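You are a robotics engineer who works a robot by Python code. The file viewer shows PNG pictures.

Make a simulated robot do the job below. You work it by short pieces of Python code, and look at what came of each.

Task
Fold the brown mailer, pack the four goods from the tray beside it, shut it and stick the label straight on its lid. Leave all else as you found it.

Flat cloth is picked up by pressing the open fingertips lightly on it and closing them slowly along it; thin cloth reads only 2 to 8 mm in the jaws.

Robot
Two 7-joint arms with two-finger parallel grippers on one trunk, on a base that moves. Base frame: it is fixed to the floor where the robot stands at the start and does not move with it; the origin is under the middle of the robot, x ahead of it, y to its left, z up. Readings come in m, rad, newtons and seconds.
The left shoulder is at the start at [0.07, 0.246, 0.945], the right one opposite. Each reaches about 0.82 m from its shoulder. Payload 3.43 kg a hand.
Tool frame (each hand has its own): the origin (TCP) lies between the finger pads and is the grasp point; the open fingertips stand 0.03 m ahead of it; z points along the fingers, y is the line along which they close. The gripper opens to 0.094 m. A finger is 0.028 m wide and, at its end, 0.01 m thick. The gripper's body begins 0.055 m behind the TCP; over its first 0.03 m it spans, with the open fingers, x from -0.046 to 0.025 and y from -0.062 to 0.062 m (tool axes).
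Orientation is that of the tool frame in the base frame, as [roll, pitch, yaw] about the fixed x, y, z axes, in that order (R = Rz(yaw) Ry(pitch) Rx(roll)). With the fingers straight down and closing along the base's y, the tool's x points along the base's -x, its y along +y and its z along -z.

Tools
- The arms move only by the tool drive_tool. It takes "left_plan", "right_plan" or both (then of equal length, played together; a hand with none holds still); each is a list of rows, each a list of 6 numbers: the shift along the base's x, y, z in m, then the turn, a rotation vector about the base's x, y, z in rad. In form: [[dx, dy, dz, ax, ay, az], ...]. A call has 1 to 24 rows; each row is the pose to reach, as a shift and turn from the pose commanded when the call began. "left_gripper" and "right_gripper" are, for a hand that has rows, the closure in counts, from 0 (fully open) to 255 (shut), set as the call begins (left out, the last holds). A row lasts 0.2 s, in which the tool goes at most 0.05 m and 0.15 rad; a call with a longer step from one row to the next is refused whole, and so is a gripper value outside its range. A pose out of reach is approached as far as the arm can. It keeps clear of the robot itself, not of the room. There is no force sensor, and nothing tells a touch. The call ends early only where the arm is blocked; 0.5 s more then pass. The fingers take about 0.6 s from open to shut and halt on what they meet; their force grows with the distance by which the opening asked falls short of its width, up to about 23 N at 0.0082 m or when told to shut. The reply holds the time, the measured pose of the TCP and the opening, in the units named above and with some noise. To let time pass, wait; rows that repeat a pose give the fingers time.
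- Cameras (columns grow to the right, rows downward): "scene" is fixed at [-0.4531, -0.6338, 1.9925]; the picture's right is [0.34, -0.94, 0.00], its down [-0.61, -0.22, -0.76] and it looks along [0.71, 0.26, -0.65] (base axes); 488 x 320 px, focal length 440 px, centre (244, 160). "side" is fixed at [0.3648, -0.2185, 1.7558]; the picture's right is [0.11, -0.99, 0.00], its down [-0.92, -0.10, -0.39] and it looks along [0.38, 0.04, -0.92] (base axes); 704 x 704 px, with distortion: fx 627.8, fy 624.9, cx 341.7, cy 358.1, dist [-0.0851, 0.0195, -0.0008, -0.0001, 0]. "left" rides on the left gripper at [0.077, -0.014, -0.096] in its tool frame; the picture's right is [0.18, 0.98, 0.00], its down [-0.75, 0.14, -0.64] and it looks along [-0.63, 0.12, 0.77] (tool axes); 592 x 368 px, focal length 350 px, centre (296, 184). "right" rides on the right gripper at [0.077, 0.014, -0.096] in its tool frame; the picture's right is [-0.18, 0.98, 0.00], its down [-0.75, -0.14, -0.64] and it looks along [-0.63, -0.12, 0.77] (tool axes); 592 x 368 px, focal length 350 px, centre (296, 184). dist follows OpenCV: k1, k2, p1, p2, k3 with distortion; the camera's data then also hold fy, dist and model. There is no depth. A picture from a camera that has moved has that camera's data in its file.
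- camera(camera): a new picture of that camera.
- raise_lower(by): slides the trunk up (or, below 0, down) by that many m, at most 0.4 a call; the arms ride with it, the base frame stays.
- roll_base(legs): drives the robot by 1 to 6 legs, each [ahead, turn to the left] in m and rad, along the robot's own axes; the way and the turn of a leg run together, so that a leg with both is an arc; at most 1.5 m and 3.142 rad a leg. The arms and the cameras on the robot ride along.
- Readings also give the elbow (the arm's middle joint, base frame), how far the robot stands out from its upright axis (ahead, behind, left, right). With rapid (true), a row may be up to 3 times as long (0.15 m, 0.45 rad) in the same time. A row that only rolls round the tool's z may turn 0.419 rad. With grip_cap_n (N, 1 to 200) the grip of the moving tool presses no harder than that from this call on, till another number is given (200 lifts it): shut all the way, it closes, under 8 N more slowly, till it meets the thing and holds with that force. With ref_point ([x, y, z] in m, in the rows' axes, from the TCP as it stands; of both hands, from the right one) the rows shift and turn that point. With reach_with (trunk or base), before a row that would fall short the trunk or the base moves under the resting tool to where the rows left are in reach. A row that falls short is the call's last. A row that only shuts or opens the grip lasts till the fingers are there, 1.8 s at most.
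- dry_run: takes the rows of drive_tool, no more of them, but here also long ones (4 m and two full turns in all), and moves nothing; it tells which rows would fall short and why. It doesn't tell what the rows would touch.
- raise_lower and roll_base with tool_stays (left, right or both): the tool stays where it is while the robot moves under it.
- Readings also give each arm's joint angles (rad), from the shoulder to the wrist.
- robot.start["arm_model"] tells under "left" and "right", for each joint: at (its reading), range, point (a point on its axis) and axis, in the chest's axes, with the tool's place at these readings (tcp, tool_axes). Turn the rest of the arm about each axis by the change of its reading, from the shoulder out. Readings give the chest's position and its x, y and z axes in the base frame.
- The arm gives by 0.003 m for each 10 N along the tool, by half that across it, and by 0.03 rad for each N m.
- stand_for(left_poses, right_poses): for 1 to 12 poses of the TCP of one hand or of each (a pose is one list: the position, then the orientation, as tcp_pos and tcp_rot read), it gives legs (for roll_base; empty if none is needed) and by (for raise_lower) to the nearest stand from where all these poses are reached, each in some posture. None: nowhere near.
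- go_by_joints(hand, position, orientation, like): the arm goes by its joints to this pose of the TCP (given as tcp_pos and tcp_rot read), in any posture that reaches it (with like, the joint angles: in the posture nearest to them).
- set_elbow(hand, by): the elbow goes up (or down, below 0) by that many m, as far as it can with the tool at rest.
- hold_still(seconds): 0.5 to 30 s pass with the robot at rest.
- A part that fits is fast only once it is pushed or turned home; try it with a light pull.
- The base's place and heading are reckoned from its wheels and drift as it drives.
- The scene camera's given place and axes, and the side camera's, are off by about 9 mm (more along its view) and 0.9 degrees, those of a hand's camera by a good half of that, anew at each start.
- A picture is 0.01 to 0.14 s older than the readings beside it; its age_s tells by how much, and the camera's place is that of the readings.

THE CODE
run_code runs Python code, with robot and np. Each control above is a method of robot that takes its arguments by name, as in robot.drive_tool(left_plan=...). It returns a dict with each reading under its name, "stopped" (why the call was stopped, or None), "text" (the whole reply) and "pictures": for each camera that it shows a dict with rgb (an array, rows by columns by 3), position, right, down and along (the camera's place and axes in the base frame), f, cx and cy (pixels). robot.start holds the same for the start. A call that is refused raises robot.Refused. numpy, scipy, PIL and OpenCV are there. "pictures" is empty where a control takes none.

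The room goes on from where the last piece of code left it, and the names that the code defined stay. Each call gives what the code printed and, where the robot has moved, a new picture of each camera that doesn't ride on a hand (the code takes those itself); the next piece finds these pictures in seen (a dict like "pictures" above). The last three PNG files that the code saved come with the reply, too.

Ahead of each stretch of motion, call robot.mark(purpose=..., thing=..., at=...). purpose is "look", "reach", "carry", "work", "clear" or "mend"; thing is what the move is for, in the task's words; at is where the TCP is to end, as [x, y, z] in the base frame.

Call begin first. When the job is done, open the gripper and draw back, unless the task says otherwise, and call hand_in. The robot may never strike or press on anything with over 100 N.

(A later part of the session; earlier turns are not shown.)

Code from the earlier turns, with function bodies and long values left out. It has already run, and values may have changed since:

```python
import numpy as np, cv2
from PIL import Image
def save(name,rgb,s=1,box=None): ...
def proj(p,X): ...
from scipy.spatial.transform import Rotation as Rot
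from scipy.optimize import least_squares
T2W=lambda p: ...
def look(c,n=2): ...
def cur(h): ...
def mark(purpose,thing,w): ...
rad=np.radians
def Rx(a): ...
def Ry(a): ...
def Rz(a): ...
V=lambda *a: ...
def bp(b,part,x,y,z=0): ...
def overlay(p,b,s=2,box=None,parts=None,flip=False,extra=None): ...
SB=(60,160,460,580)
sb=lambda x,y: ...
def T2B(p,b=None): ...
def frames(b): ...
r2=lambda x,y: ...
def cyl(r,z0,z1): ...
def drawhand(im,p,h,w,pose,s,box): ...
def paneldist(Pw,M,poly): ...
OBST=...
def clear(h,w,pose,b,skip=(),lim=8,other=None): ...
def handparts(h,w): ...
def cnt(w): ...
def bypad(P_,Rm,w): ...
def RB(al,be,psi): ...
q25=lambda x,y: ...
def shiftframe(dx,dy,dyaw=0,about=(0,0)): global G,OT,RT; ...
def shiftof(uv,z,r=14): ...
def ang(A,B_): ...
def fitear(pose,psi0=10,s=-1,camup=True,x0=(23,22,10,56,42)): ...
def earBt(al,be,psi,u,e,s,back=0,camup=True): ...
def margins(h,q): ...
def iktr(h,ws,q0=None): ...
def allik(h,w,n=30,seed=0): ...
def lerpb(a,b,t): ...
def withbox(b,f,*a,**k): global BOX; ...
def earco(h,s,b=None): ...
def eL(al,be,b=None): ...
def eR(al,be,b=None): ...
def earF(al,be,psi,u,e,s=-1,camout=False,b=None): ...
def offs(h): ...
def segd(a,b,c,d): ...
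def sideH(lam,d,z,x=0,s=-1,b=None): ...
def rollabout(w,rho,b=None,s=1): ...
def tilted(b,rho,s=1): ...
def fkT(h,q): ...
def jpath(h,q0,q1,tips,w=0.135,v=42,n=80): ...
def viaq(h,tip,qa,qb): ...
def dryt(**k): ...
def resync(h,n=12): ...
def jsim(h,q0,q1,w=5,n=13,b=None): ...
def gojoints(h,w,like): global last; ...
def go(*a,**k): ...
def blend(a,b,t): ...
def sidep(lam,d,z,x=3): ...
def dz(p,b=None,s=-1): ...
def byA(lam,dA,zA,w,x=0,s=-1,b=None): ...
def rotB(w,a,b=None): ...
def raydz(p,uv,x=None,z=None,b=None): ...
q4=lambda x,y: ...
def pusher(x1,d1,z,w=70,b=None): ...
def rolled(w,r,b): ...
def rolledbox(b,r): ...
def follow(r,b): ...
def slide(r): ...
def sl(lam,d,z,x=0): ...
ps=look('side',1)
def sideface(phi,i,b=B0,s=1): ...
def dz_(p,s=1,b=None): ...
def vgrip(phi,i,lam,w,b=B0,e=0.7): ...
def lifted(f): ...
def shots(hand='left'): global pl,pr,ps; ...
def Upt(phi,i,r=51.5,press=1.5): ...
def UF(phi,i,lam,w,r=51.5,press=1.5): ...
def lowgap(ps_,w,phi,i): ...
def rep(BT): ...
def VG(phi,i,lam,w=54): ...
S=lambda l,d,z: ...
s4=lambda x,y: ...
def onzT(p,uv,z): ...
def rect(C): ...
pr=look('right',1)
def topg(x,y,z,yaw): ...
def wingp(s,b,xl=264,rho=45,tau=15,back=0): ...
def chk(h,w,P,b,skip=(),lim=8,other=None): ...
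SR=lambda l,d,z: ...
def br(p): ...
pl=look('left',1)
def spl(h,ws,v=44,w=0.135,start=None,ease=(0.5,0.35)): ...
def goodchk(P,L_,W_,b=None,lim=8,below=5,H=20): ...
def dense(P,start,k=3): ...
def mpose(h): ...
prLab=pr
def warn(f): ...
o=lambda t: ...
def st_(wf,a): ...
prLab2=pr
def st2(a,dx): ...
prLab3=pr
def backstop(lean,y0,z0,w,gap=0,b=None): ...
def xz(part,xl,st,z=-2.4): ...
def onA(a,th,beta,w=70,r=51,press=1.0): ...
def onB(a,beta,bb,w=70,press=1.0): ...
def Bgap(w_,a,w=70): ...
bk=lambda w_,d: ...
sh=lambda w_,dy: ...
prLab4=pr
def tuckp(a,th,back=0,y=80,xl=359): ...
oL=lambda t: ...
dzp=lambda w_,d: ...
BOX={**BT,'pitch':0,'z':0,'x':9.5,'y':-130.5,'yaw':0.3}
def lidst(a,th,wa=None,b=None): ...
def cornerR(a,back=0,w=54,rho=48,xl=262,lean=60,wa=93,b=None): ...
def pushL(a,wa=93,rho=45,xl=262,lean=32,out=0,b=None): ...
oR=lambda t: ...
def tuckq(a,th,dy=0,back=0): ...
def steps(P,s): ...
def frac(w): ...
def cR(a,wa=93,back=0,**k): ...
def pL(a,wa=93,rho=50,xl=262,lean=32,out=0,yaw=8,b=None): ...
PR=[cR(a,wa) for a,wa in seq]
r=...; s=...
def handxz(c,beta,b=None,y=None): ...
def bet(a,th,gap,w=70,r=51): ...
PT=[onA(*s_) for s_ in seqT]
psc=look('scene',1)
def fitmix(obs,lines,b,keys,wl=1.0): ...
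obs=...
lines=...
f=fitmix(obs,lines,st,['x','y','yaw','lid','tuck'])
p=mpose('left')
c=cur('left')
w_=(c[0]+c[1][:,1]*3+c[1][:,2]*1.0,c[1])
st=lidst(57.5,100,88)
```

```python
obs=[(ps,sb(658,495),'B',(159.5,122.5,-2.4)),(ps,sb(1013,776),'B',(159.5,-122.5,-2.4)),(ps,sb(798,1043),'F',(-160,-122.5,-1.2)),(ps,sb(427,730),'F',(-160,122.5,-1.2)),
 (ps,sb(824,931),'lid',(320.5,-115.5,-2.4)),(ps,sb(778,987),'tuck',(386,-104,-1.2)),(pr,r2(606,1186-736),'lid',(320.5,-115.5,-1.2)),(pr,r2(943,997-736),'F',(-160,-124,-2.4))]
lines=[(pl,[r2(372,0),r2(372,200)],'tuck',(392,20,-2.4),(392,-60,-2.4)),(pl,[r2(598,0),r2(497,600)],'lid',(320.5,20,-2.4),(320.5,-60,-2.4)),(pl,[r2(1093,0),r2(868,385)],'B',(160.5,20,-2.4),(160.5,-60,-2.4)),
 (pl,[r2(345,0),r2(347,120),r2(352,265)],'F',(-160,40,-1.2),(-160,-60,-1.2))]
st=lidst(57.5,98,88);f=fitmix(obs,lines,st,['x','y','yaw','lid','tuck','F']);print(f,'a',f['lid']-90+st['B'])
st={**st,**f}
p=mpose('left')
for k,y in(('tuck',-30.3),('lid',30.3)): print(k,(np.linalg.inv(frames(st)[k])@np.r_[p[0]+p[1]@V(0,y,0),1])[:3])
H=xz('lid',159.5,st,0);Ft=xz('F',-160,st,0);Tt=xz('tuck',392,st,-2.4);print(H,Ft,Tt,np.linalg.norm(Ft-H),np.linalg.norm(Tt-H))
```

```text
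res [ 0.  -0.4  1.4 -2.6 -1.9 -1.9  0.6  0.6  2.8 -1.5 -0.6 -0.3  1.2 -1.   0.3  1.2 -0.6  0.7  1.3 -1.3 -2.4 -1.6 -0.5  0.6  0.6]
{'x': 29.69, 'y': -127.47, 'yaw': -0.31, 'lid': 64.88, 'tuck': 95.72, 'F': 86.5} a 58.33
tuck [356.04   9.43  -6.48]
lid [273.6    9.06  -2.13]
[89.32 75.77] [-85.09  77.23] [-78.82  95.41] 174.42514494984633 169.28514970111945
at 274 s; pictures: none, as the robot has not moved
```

```python
BOX.update(x=29.3,y=-127.5,yaw=-0.2,F=86.0)
def turnL(w,da,b=None):
    st=lidst(60,95,88,b);Hh=bp(st,'lid',159.5,0,0);ax=-Rz(st['yaw'])[:,1];Rr=Rot.from_rotvec(ax*rad(da)).as_matrix();return (Hh+Rr@(w[0]-Hh),Rr@w[1])
c=cur('left');PL=[c,c]+[turnL(c,d) for d in (1.5,4,6.5,8.5,9.5)]
r=cur('right');PR=[bk(r,12),bk(r,32),dzp(bk(r,48),3),dzp(bk(r,55),5)]
print(PL[-1][0],PL[-1][1][:,2])
s=warn(lambda:(chk('left',58,PL[-1:],lidst(68,96,88),skip=('lid','tuck'),lim=6),chk('right',46,PR[1:],lidst(58,96,88),lim=5)))
if not s:
    mark('work','lid and tuck flap of the mailer',PL[-1])
    go(left=PL,right=PR)
    shots('both')
```

```text
Traceback (most recent call last):
  File "code198", line 5, in <module>
    r=cur('right');PR=[bk(r,12),bk(r,32),dzp(bk(r,48),3),dzp(bk(r,55),5)]
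                                         ~~~^^^^^^^^^^^^
  File "code173", line 1, in <lambda>
    dzp=lambda w_,d:(w_[0]+V(d[0],d[1],d[2]),w_[1])
                             ~^^^
TypeError: 'int' object is not subscriptable
at 274 s; pictures: none, as the robot has not moved
```

```python
r=cur('right');PR=[bk(r,12),bk(r,32),dzp(bk(r,48),(0,0,3)),dzp(bk(r,55),(0,0,5))]
print(PL[-1][0],PL[-1][1][:,2])
s=warn(lambda:(chk('left',58,PL[-1:],lidst(68,96,88),skip=('lid','tuck'),lim=6),chk('right',46,PR[1:],lidst(58,96,88),lim=5)))
if not s:
    mark('work','lid and tuck flap of the mailer',PL[-1])
    go(left=PL,right=PR)
    shots('both')
```

```text
[ -13.25 -117.77  109.49] [ 0.29 -0.   -0.96]
left tip [ -14.1 -118.4  111.7] off [-0.9 -0.7  2.2] rot off [ 0.1 -0.3 -0.3] w 0.0578 q [2.428, 0.063, 1.058, 1.566, -0.567, -1.386, 0.038] elbow [-238.  169.  390.]
right tip [  24.  -286.2  145.8] off [ 0.3 -1.5  0.3] rot off [-0.2  0.1 -0.1] w 0.0454 q [1.665, 1.002, 1.538, 1.255, 0.332, -1.939, -1.763] elbow [-252. -545.  196.]
t 276.3
at 276 s; pictures: scene, side, a.png, b.png
```

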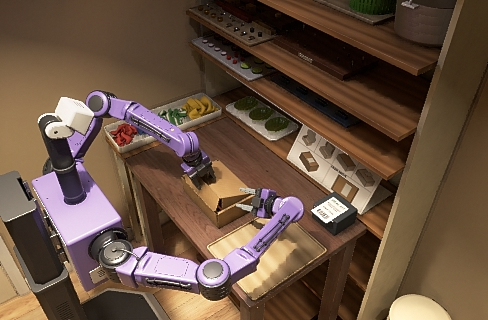

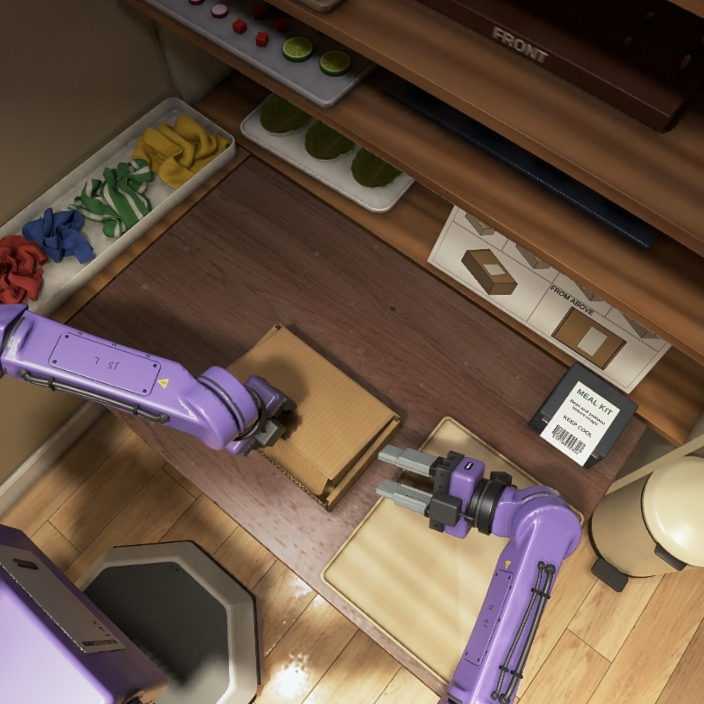

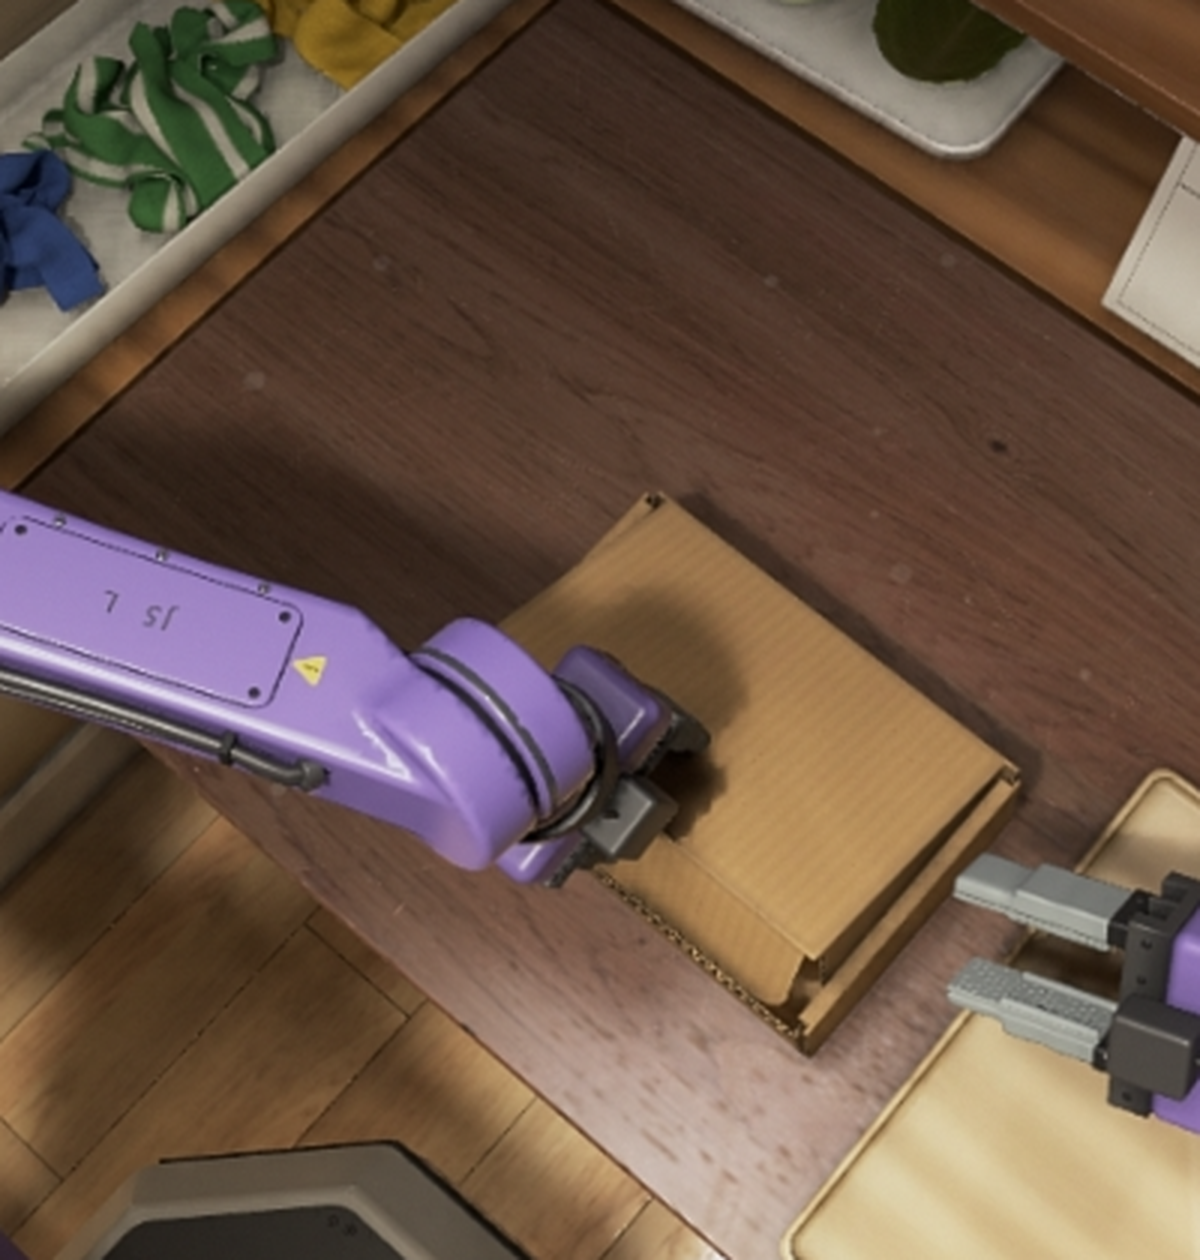

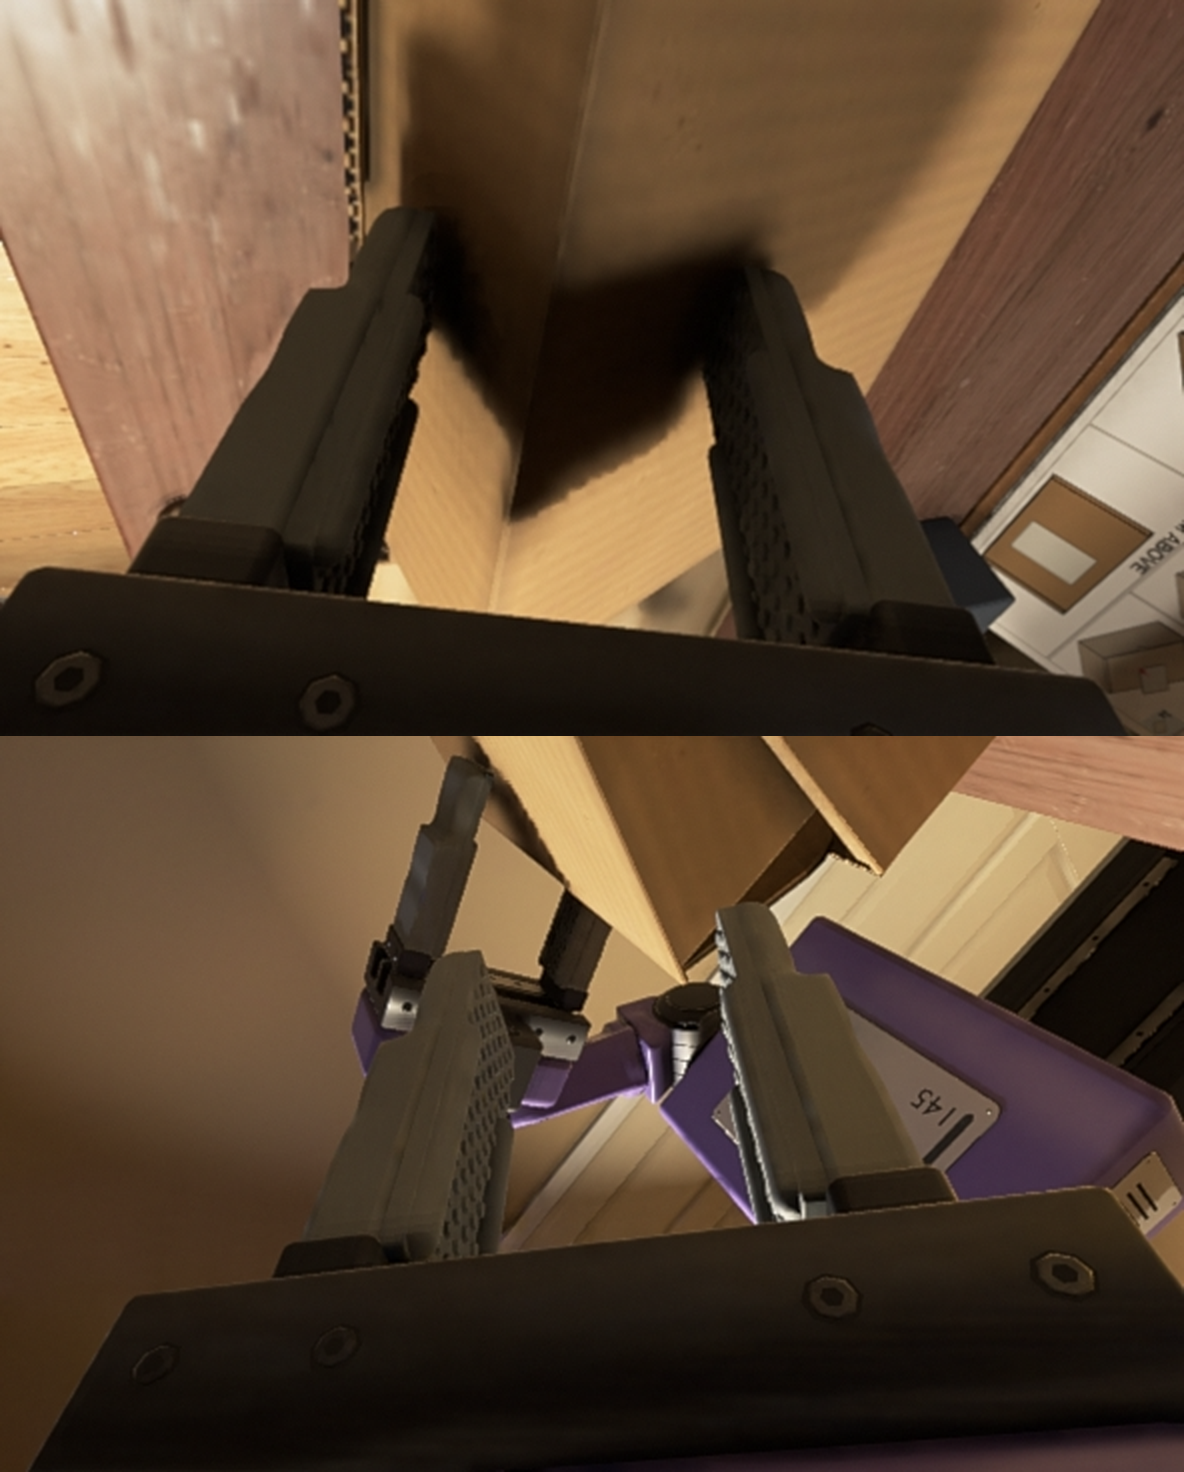

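```python
obs=[(ps,sb(662,492),'B',(159.5,122.5,-2.4)),(ps,sb(1018,773),'B',(159.5,-122.5,-2.4)),(ps,sb(803,1040),'F',(-160,-122.5,-1.2)),
 (ps,sb(817,958),'lid',(320.5,-115.5,-2.4)),(pr,r2(685,982-736),'lid',(320.5,-115.5,-1.2)),(pr,r2(880,873-736),'F',(-160,-124,-2.4))]
lines=[(pl,[r2(603,0),r2(495,605)],'lid',(320.5,20,-2.4),(320.5,-60,-2.4)),(pl,[r2(1100,0),r2(873,388)],'B',(160.5,20,-2.4),(160.5,-60,-2.4)),
 (pl,[r2(346,0),r2(349,120),r2(353,240)],'F',(-160,40,-1.2),(-160,-60,-1.2))]
st=lidst(68,96,88);f=fitmix(obs,lines,st,['x','y','yaw','lid','F']);print(f,'a',f['lid']-90+st['B'])
st={**st,**f};p=mpose('left')
for k,y in(('tuck',-30.3),('lid',30.3)): print(k,(np.linalg.inv(frames(st)[k])@np.r_[p[0]+p[1]@V(0,y,0),1])[:3])
BOX.update(x=f['x'],y=f['y'],yaw=f['yaw'],F=f['F']);YP=T2B(cur('left')[0],BOX)[1]
print(cur('left')[0],np.degrees(np.arccos(-cur('left')[1][0,2])))
seqB=[(70,108,2.0),(73,105,1.5),(76,98,1),(80,91,1),(84,86,1),(88,83,1),(90.5,82,1),(91.6,82,1)]
PB=[onB(a,b_,46,w=56.5,press=pp) for a,b_,pp in seqB];print(steps(PB,cur('left')))
for s_,w in zip(seqB,PB): print(s_,w[0].round(1),clear('left',56.5,w,lidst(s_[0],90 if s_[0]<80 else 84,88),lim=7))
E,Q,EL,WR=iktr('left',PB);print((E*1000).round(1),Q[-1].round(2))
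```

```text
res [-1.2  0.1  0.7 -3.3 -1.7 -1.9  1.  -0.   0.8  0.9 -1.4  6.1 -0.4  0.9  0.6 -0.3 -0.2  0.7  1.1]
{'x': 31.69, 'y': -127.86, 'yaw': 0.23, 'lid': 75.58, 'F': 86.34} a 69.03
tuck [353.17   9.9   -8.35]
lid [274.96   9.29  -3.98]
[ -13.25 -117.77  109.49] 106.9999415773886
[(3.8, 0.018), (4.3, 0.052), (2.8, 0.122), (4.6, 0.122), (5.4, 0.087), (5.7, 0.052), (4.0, 0.017), (2.0, 0.0)]
(70, 108, 2.0) [ -13.6 -117.8  105.7] ['f+/lid 0', 'f-/tuck 0']
(73, 105, 1.5) [ -15.8 -117.8  102. ] ['f+/lid 0', 'f-/tuck 3']
(76, 98, 1) [ -17.9 -117.8  100.3] ['f+/lid 0']
(80, 91, 1) [ -19.9 -117.8   96.2] ['f+/lid 0']
(84, 86, 1) [ -20.9 -117.8   90.9] ['f+/lid 0']
(88, 83, 1) [ -21.3 -117.8   85.2] ['f+/lid 0']
(90.5, 82, 1) [ -21.3 -117.8   81.2] ['f+/lid 0']
(91.6, 82, 1) [ -21.2 -117.8   79.2] ['f+/lid 0', 'f-/F 7']
[0.1 0.  0.  0.  0.  0.  0.1 0. ] [ 2.18 -0.02  1.06  1.21 -0.14 -1.78 -0.05]
at 276 s; pictures: none, as the robot has not moved
```

```python
mark('work','lid of the mailer',PB[-1])
go(left=PB)
shots('both')
```

```text
left tip [ -20.7 -118.1   81. ] off [ 0.6 -0.2  1.8] rot off [ 0.2 -0.6 -0.4] w 0.0557 q [2.192, -0.016, 1.059, 1.213, -0.141, -1.772, -0.054] elbow [-194.  147.  340.]
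right tip [  23.9 -285.8  145.8] off [ 0.3 -1.2  0.3] rot off [-0.2  0.1 -0.1] w 0.0454 q [1.663, 1.002, 1.538, 1.255, 0.332, -1.939, -1.763] elbow [-252. -545.  196.]
t 278.3
at 278 s; pictures: scene, side, a.png, b.png
```

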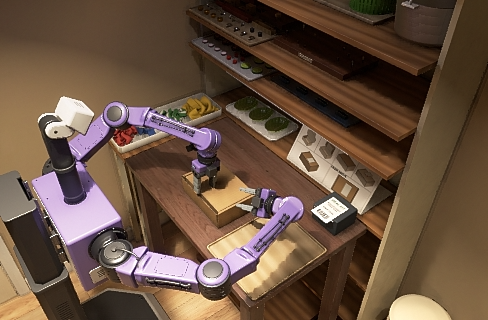

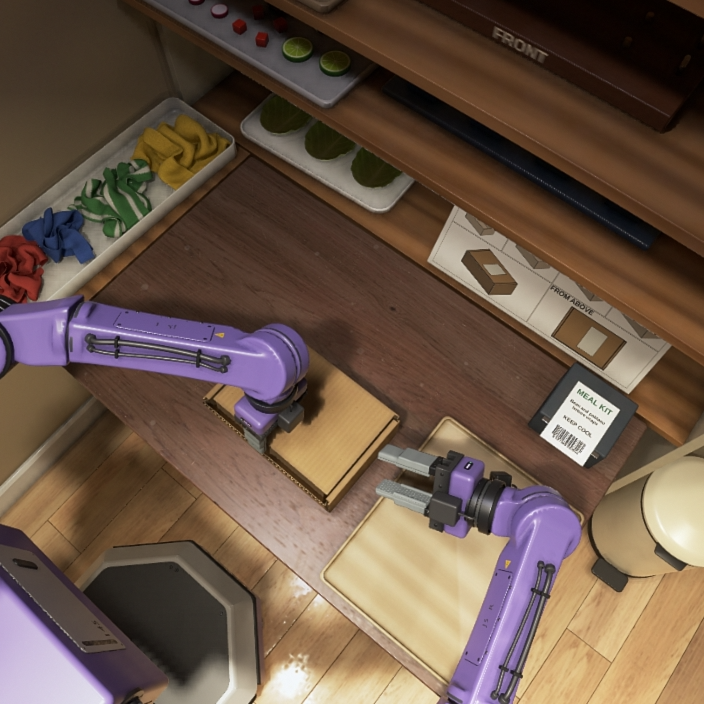

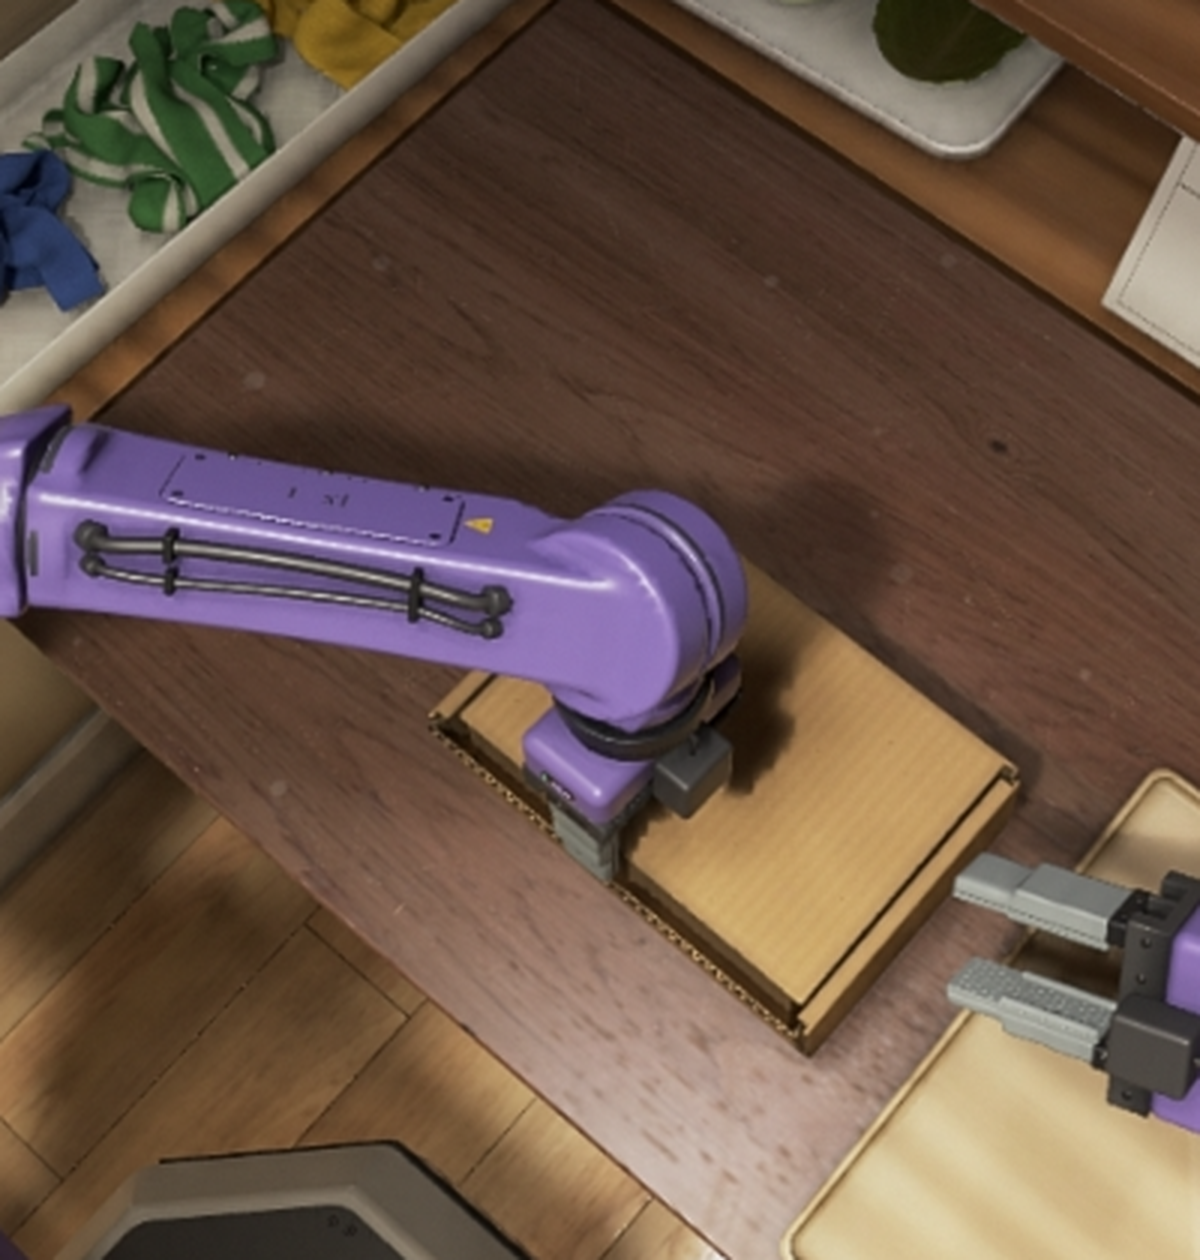

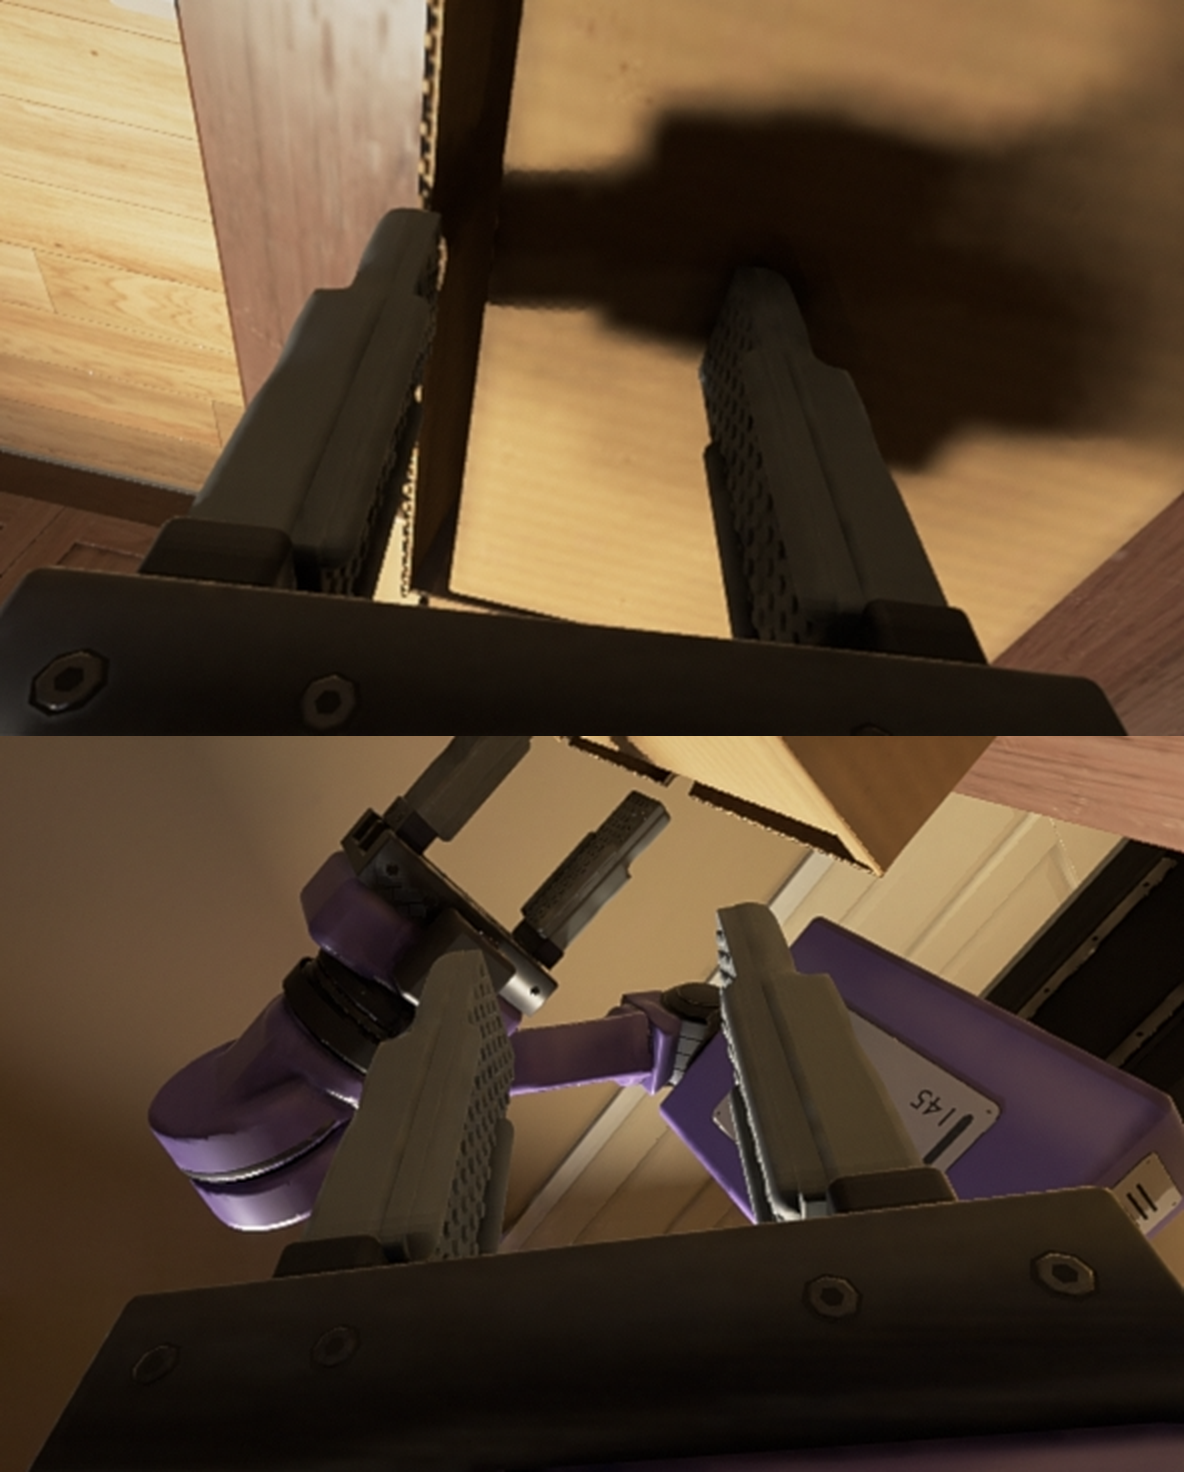

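```python
print(OBST)
save('a.png',ps['rgb'],6,(510,290,680,490))
ims=[np.array(Image.fromarray(p['rgb']).resize((888,552),Image.LANCZOS)) for p in (prLab,prLab2,prLab3,prLab4)]
Image.fromarray(np.concatenate([np.concatenate(ims[:2],1),np.concatenate(ims[2:],1)],0)).save('b.png')
psc=look('scene',1);save('c.png',psc['rgb'],10,(285,125,400,240))
```

```text
{'tray': ((-140, 195), (-572, -298), (-3, 22)), 'bin': ((-150, 385), (336, 555), (-3, 55)), 'disp': ((250, 378), (-535, -408), (-3, 75)), 'shelf': ((335, 800), (-700, 560), (240, 900)), 'wall': ((-2000, 900), (550, 700), (-800, 2000))}
at 278 s; pictures: a.png, b.png, c.png
```

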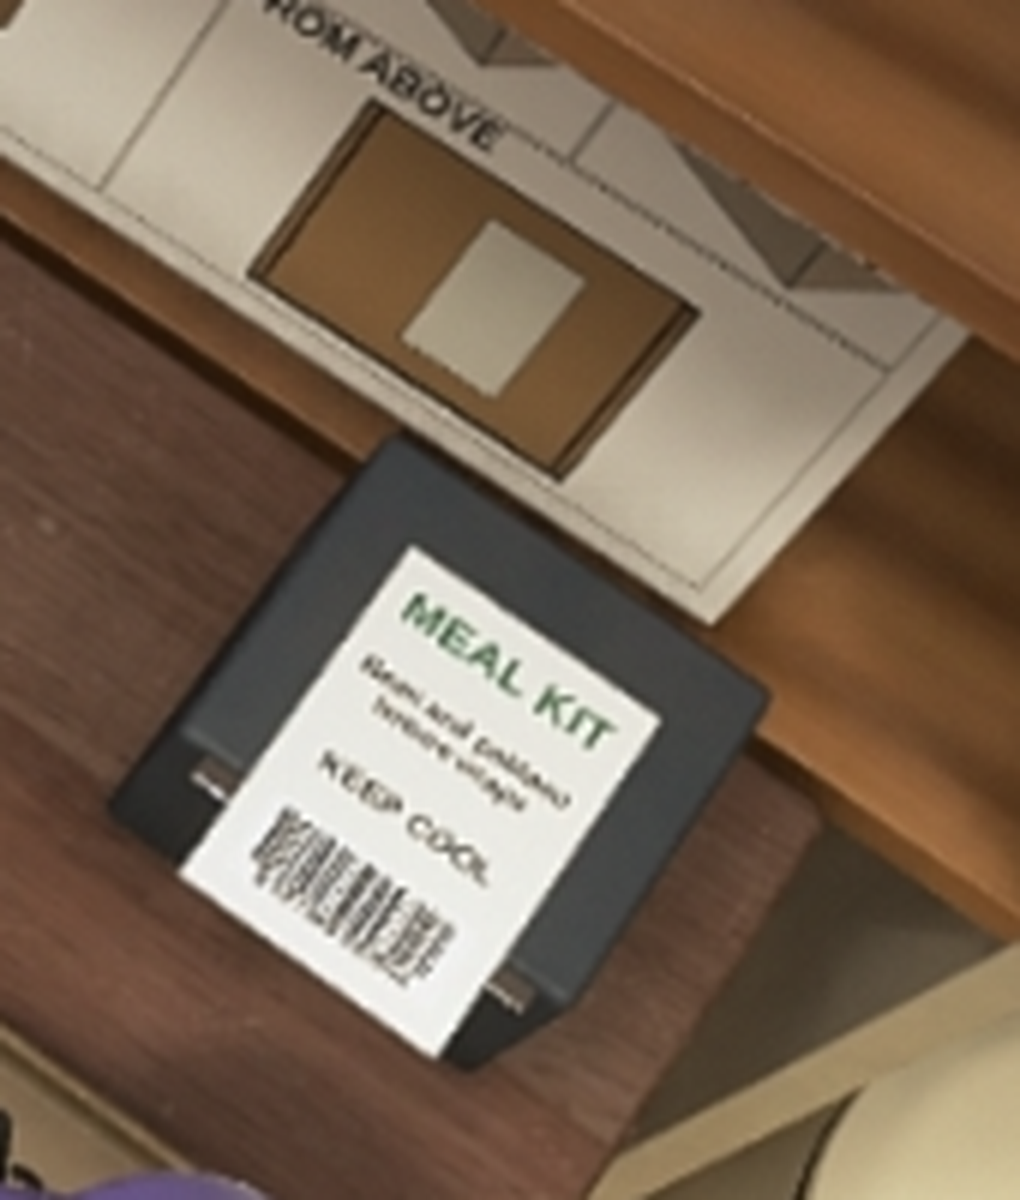

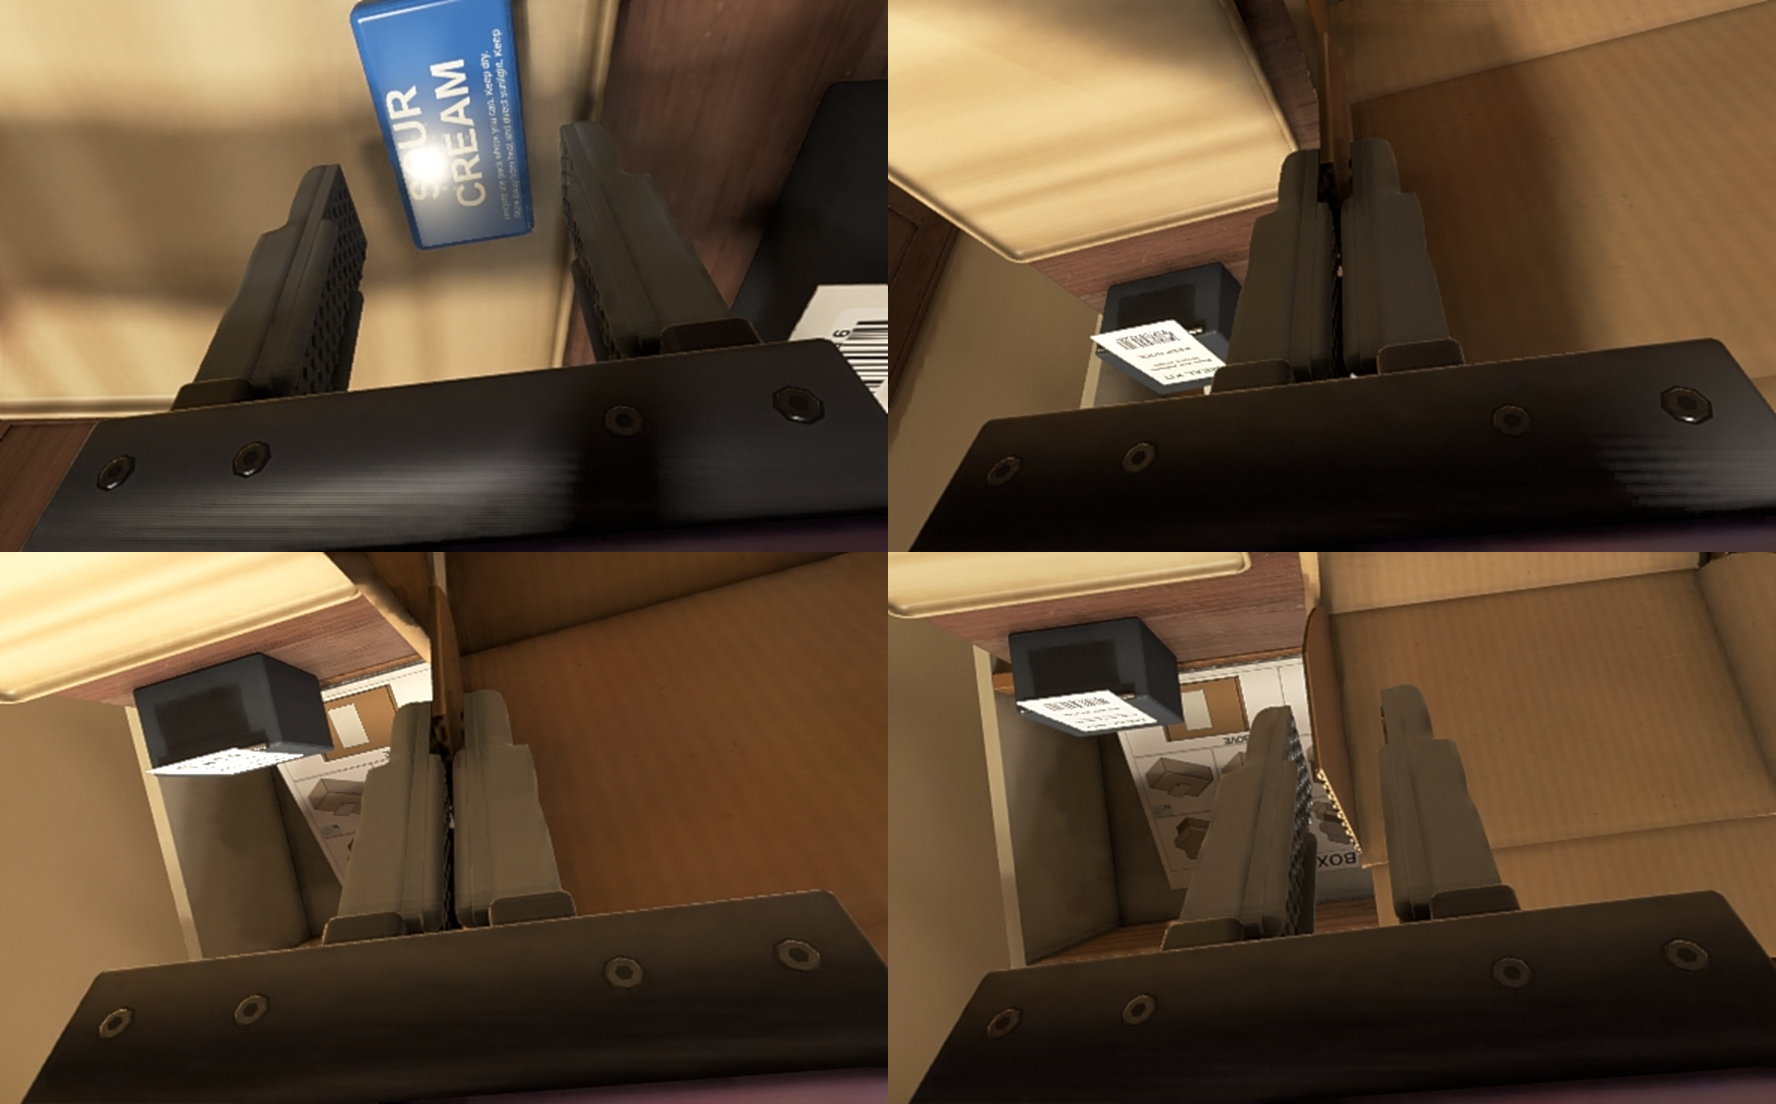

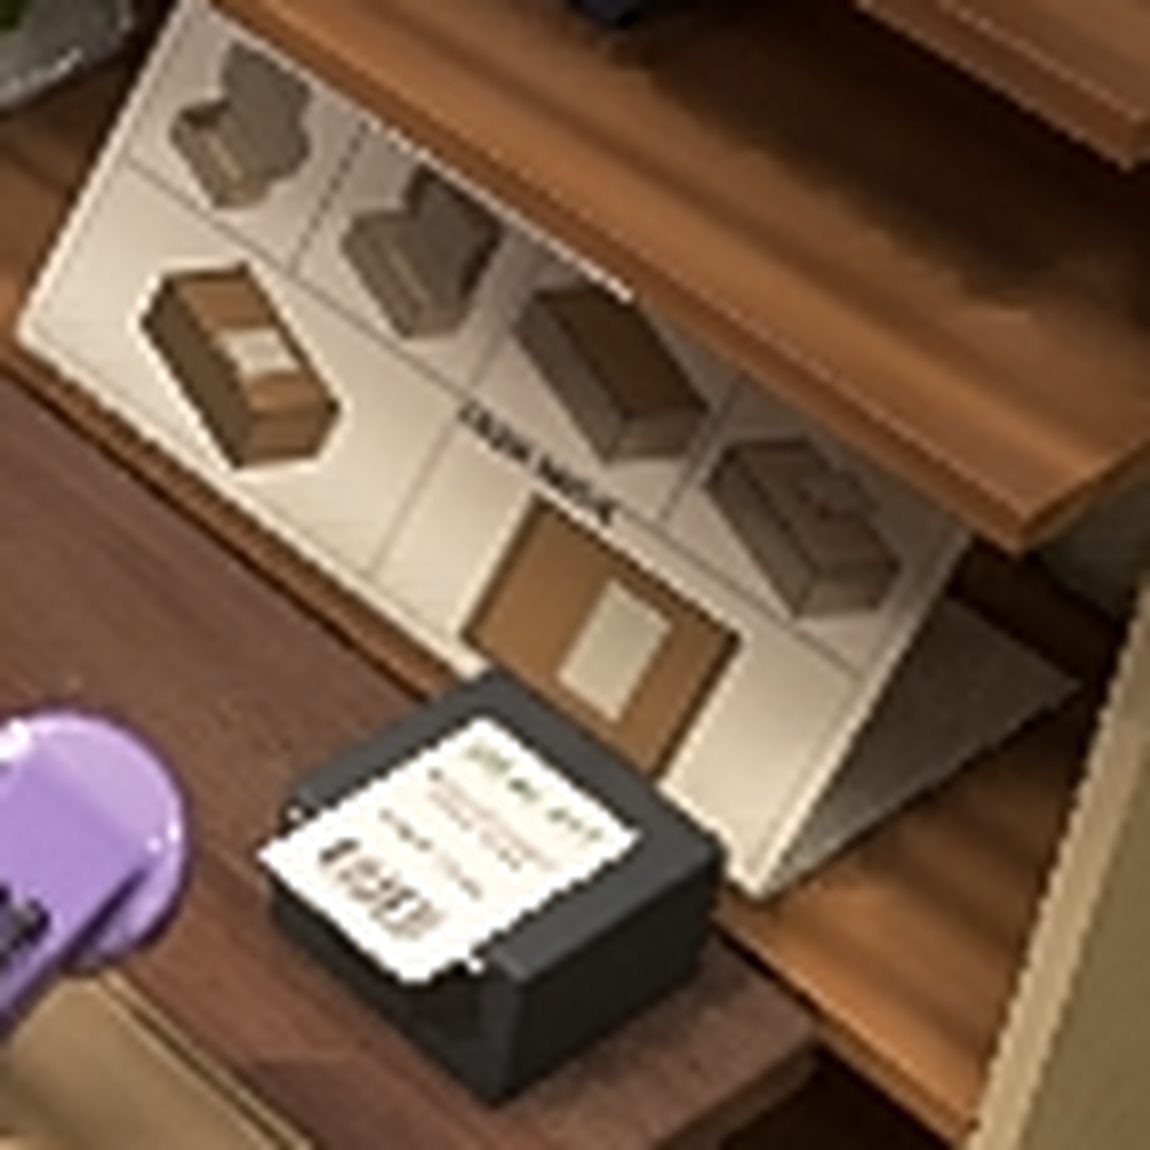

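```python
Hm=cv2.getPerspectiveTransform(np.float32([(372,100),(698,312),(560,482),(248,273)]),np.float32([(83.4,128),(83.4,-128),(-83.4,-128),(-83.4,128)]))
L_=cv2.perspectiveTransform(np.float32([[(493,220),(585,279),(495,398),(401,338)]]),Hm)[0];print(L_,L_.mean(0))
s6=lambda x,y:V(x/6+510,y/6+290);psL=ps
LO=[(psL,s6(413,545),(1,1)),(psL,s6(661,717),(1,-1)),(psL,s6(440,1060),(0,-1)),(psL,s6(178,875),(0,1)),
 (prLab2,V(202,336)/1.5,(0,-1)),(prLab2,V(285,320)/1.5,(0,1)),(prLab2,V(272,386)/1.5,(1,-1)),
 (prLab3,V(148,220)/1.5,(0,-1)),(prLab3,V(232,196)/1.5,(0,1)),(prLab3,V(305,209)/1.5,(1,1)),(prLab3,V(222,224)/1.5,(1,-1)),
 (prLab4,V(130,154)/1.5,(0,-1)),(prLab4,V(223,138)/1.5,(0,1)),(prLab4,V(269,171)/1.5,(1,1)),(prLab4,V(182,181)/1.5,(1,-1)),(prLab,V(818,285)/1.5,(0,1))]
def lpt(l,c): return V(l['x'],l['y'],l['z'])+Rz(l['yaw'])@Ry(-l.get('pitch',0))@Rx(l.get('roll',0))@V(c[0]*l['L'],c[1]*l['W']/2,0)
def fitlab(O,l,keys):
    s=least_squares(lambda x:np.concatenate([proj(p,T2W(lpt({**l,**dict(zip(keys,x))},c)))[0]-uv for p,uv,c in O]),[l.get(k,0) for k in keys]);print('res',s.fun.round(1));return {**l,**{k:round(float(v),2) for k,v in zip(keys,s.x)}}
LAB=fitlab(LO,dict(x=231,y=-471,z=70,yaw=0,L=114,W=76),['x','y','z','yaw','L','W']);print(LAB)
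print(fitlab(LO[:4],LAB,['x','y','yaw','L','W']));print(fitlab(LO[4:],LAB,['x','y','z','yaw']))
for n,uv in dict(barL=(195,780),barLb=(207,760),barR=(520,1010),barRb=(533,990),bodyFL=(180,740),bodyFR=(572,1003)).items(): print(n,onzT(ps,s6(*uv),LAB['z']-1).round(1))
```

```text
[[ 57.27  14.97]
 [ 57.97 -57.04]
 [-56.76 -58.8 ]
 [-58.53  16.41]] [ -0.01 -21.11]
res [-0.2  0.   0.3  1.9 -1.8 -0.7 -0.9 -2.5 -0.9  0.7  1.5  0.7 -0.6 -1.4 -3.3  0.8  2.6  1.1 -2.8 -3.6  3.1 -1.4 -3.1 -0.6 -1.9  2.3 -2.4  0.   5.6 -0.5  0.5
  0.3]
{'x': 233.53, 'y': -472.63, 'z': 71.64, 'yaw': -1.66, 'L': 114.09, 'W': 78.81}
res [-0.3 -0.1  0.3  0.1 -0.3 -0.   0.3  0. ]
{'x': 232.71, 'y': -475.63, 'z': 71.64, 'yaw': 0.31, 'L': 116.24, 'W': 77.5}
res [-1.1  0.4  2.   0.7 -1.2 -1.3 -3.3  1.2  3.2  1.4 -2.9 -3.1  2.6 -0.9 -3.  -0.5 -1.2  2.6 -2.5  0.3  5.1 -0.3  0.3 -0.8]
{'x': 232.23, 'y': -471.45, 'z': 72.34, 'yaw': -2.19, 'L': 114.09, 'W': 78.81}
barL [ 257.  -426.1   70.6]
barLb [ 263.6 -425.7   70.6]
barR [ 257.6 -524.3   70.6]
barRb [ 264.3 -524.2   70.6]
bodyFL [ 263.7 -417.2   70.6]
bodyFR [ 267.6 -533.9   70.6]
at 278 s; pictures: none, as the robot has not moved
```

```python
c=cur('left');PL=[dzp(c,(0,0,5)),dzp(c,(0,0,14)),dzp(c,(0,0,20))]
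mark('clear','lid of the mailer',PL[-1])
go(left=PL)
shots('both')
```

```text
left tip [ -20.8 -120.5  100.3] off [ 0.5 -2.7  1.1] rot off [ 0.1 -0.3 -0.4] w 0.0561 q [2.217, -0.028, 1.066, 1.175, -0.089, -1.829, -0.04] elbow [-199.  144.  343.]
right tip [  24.4 -285.9  145.5] off [ 0.8 -1.2  0. ] rot off [-0.2  0.1 -0.1] w 0.0454 q [1.663, 1.002, 1.538, 1.255, 0.332, -1.939, -1.763] elbow [-252. -545.  196.]
t 279.6
at 280 s; pictures: scene, side, a.png, b.png
```

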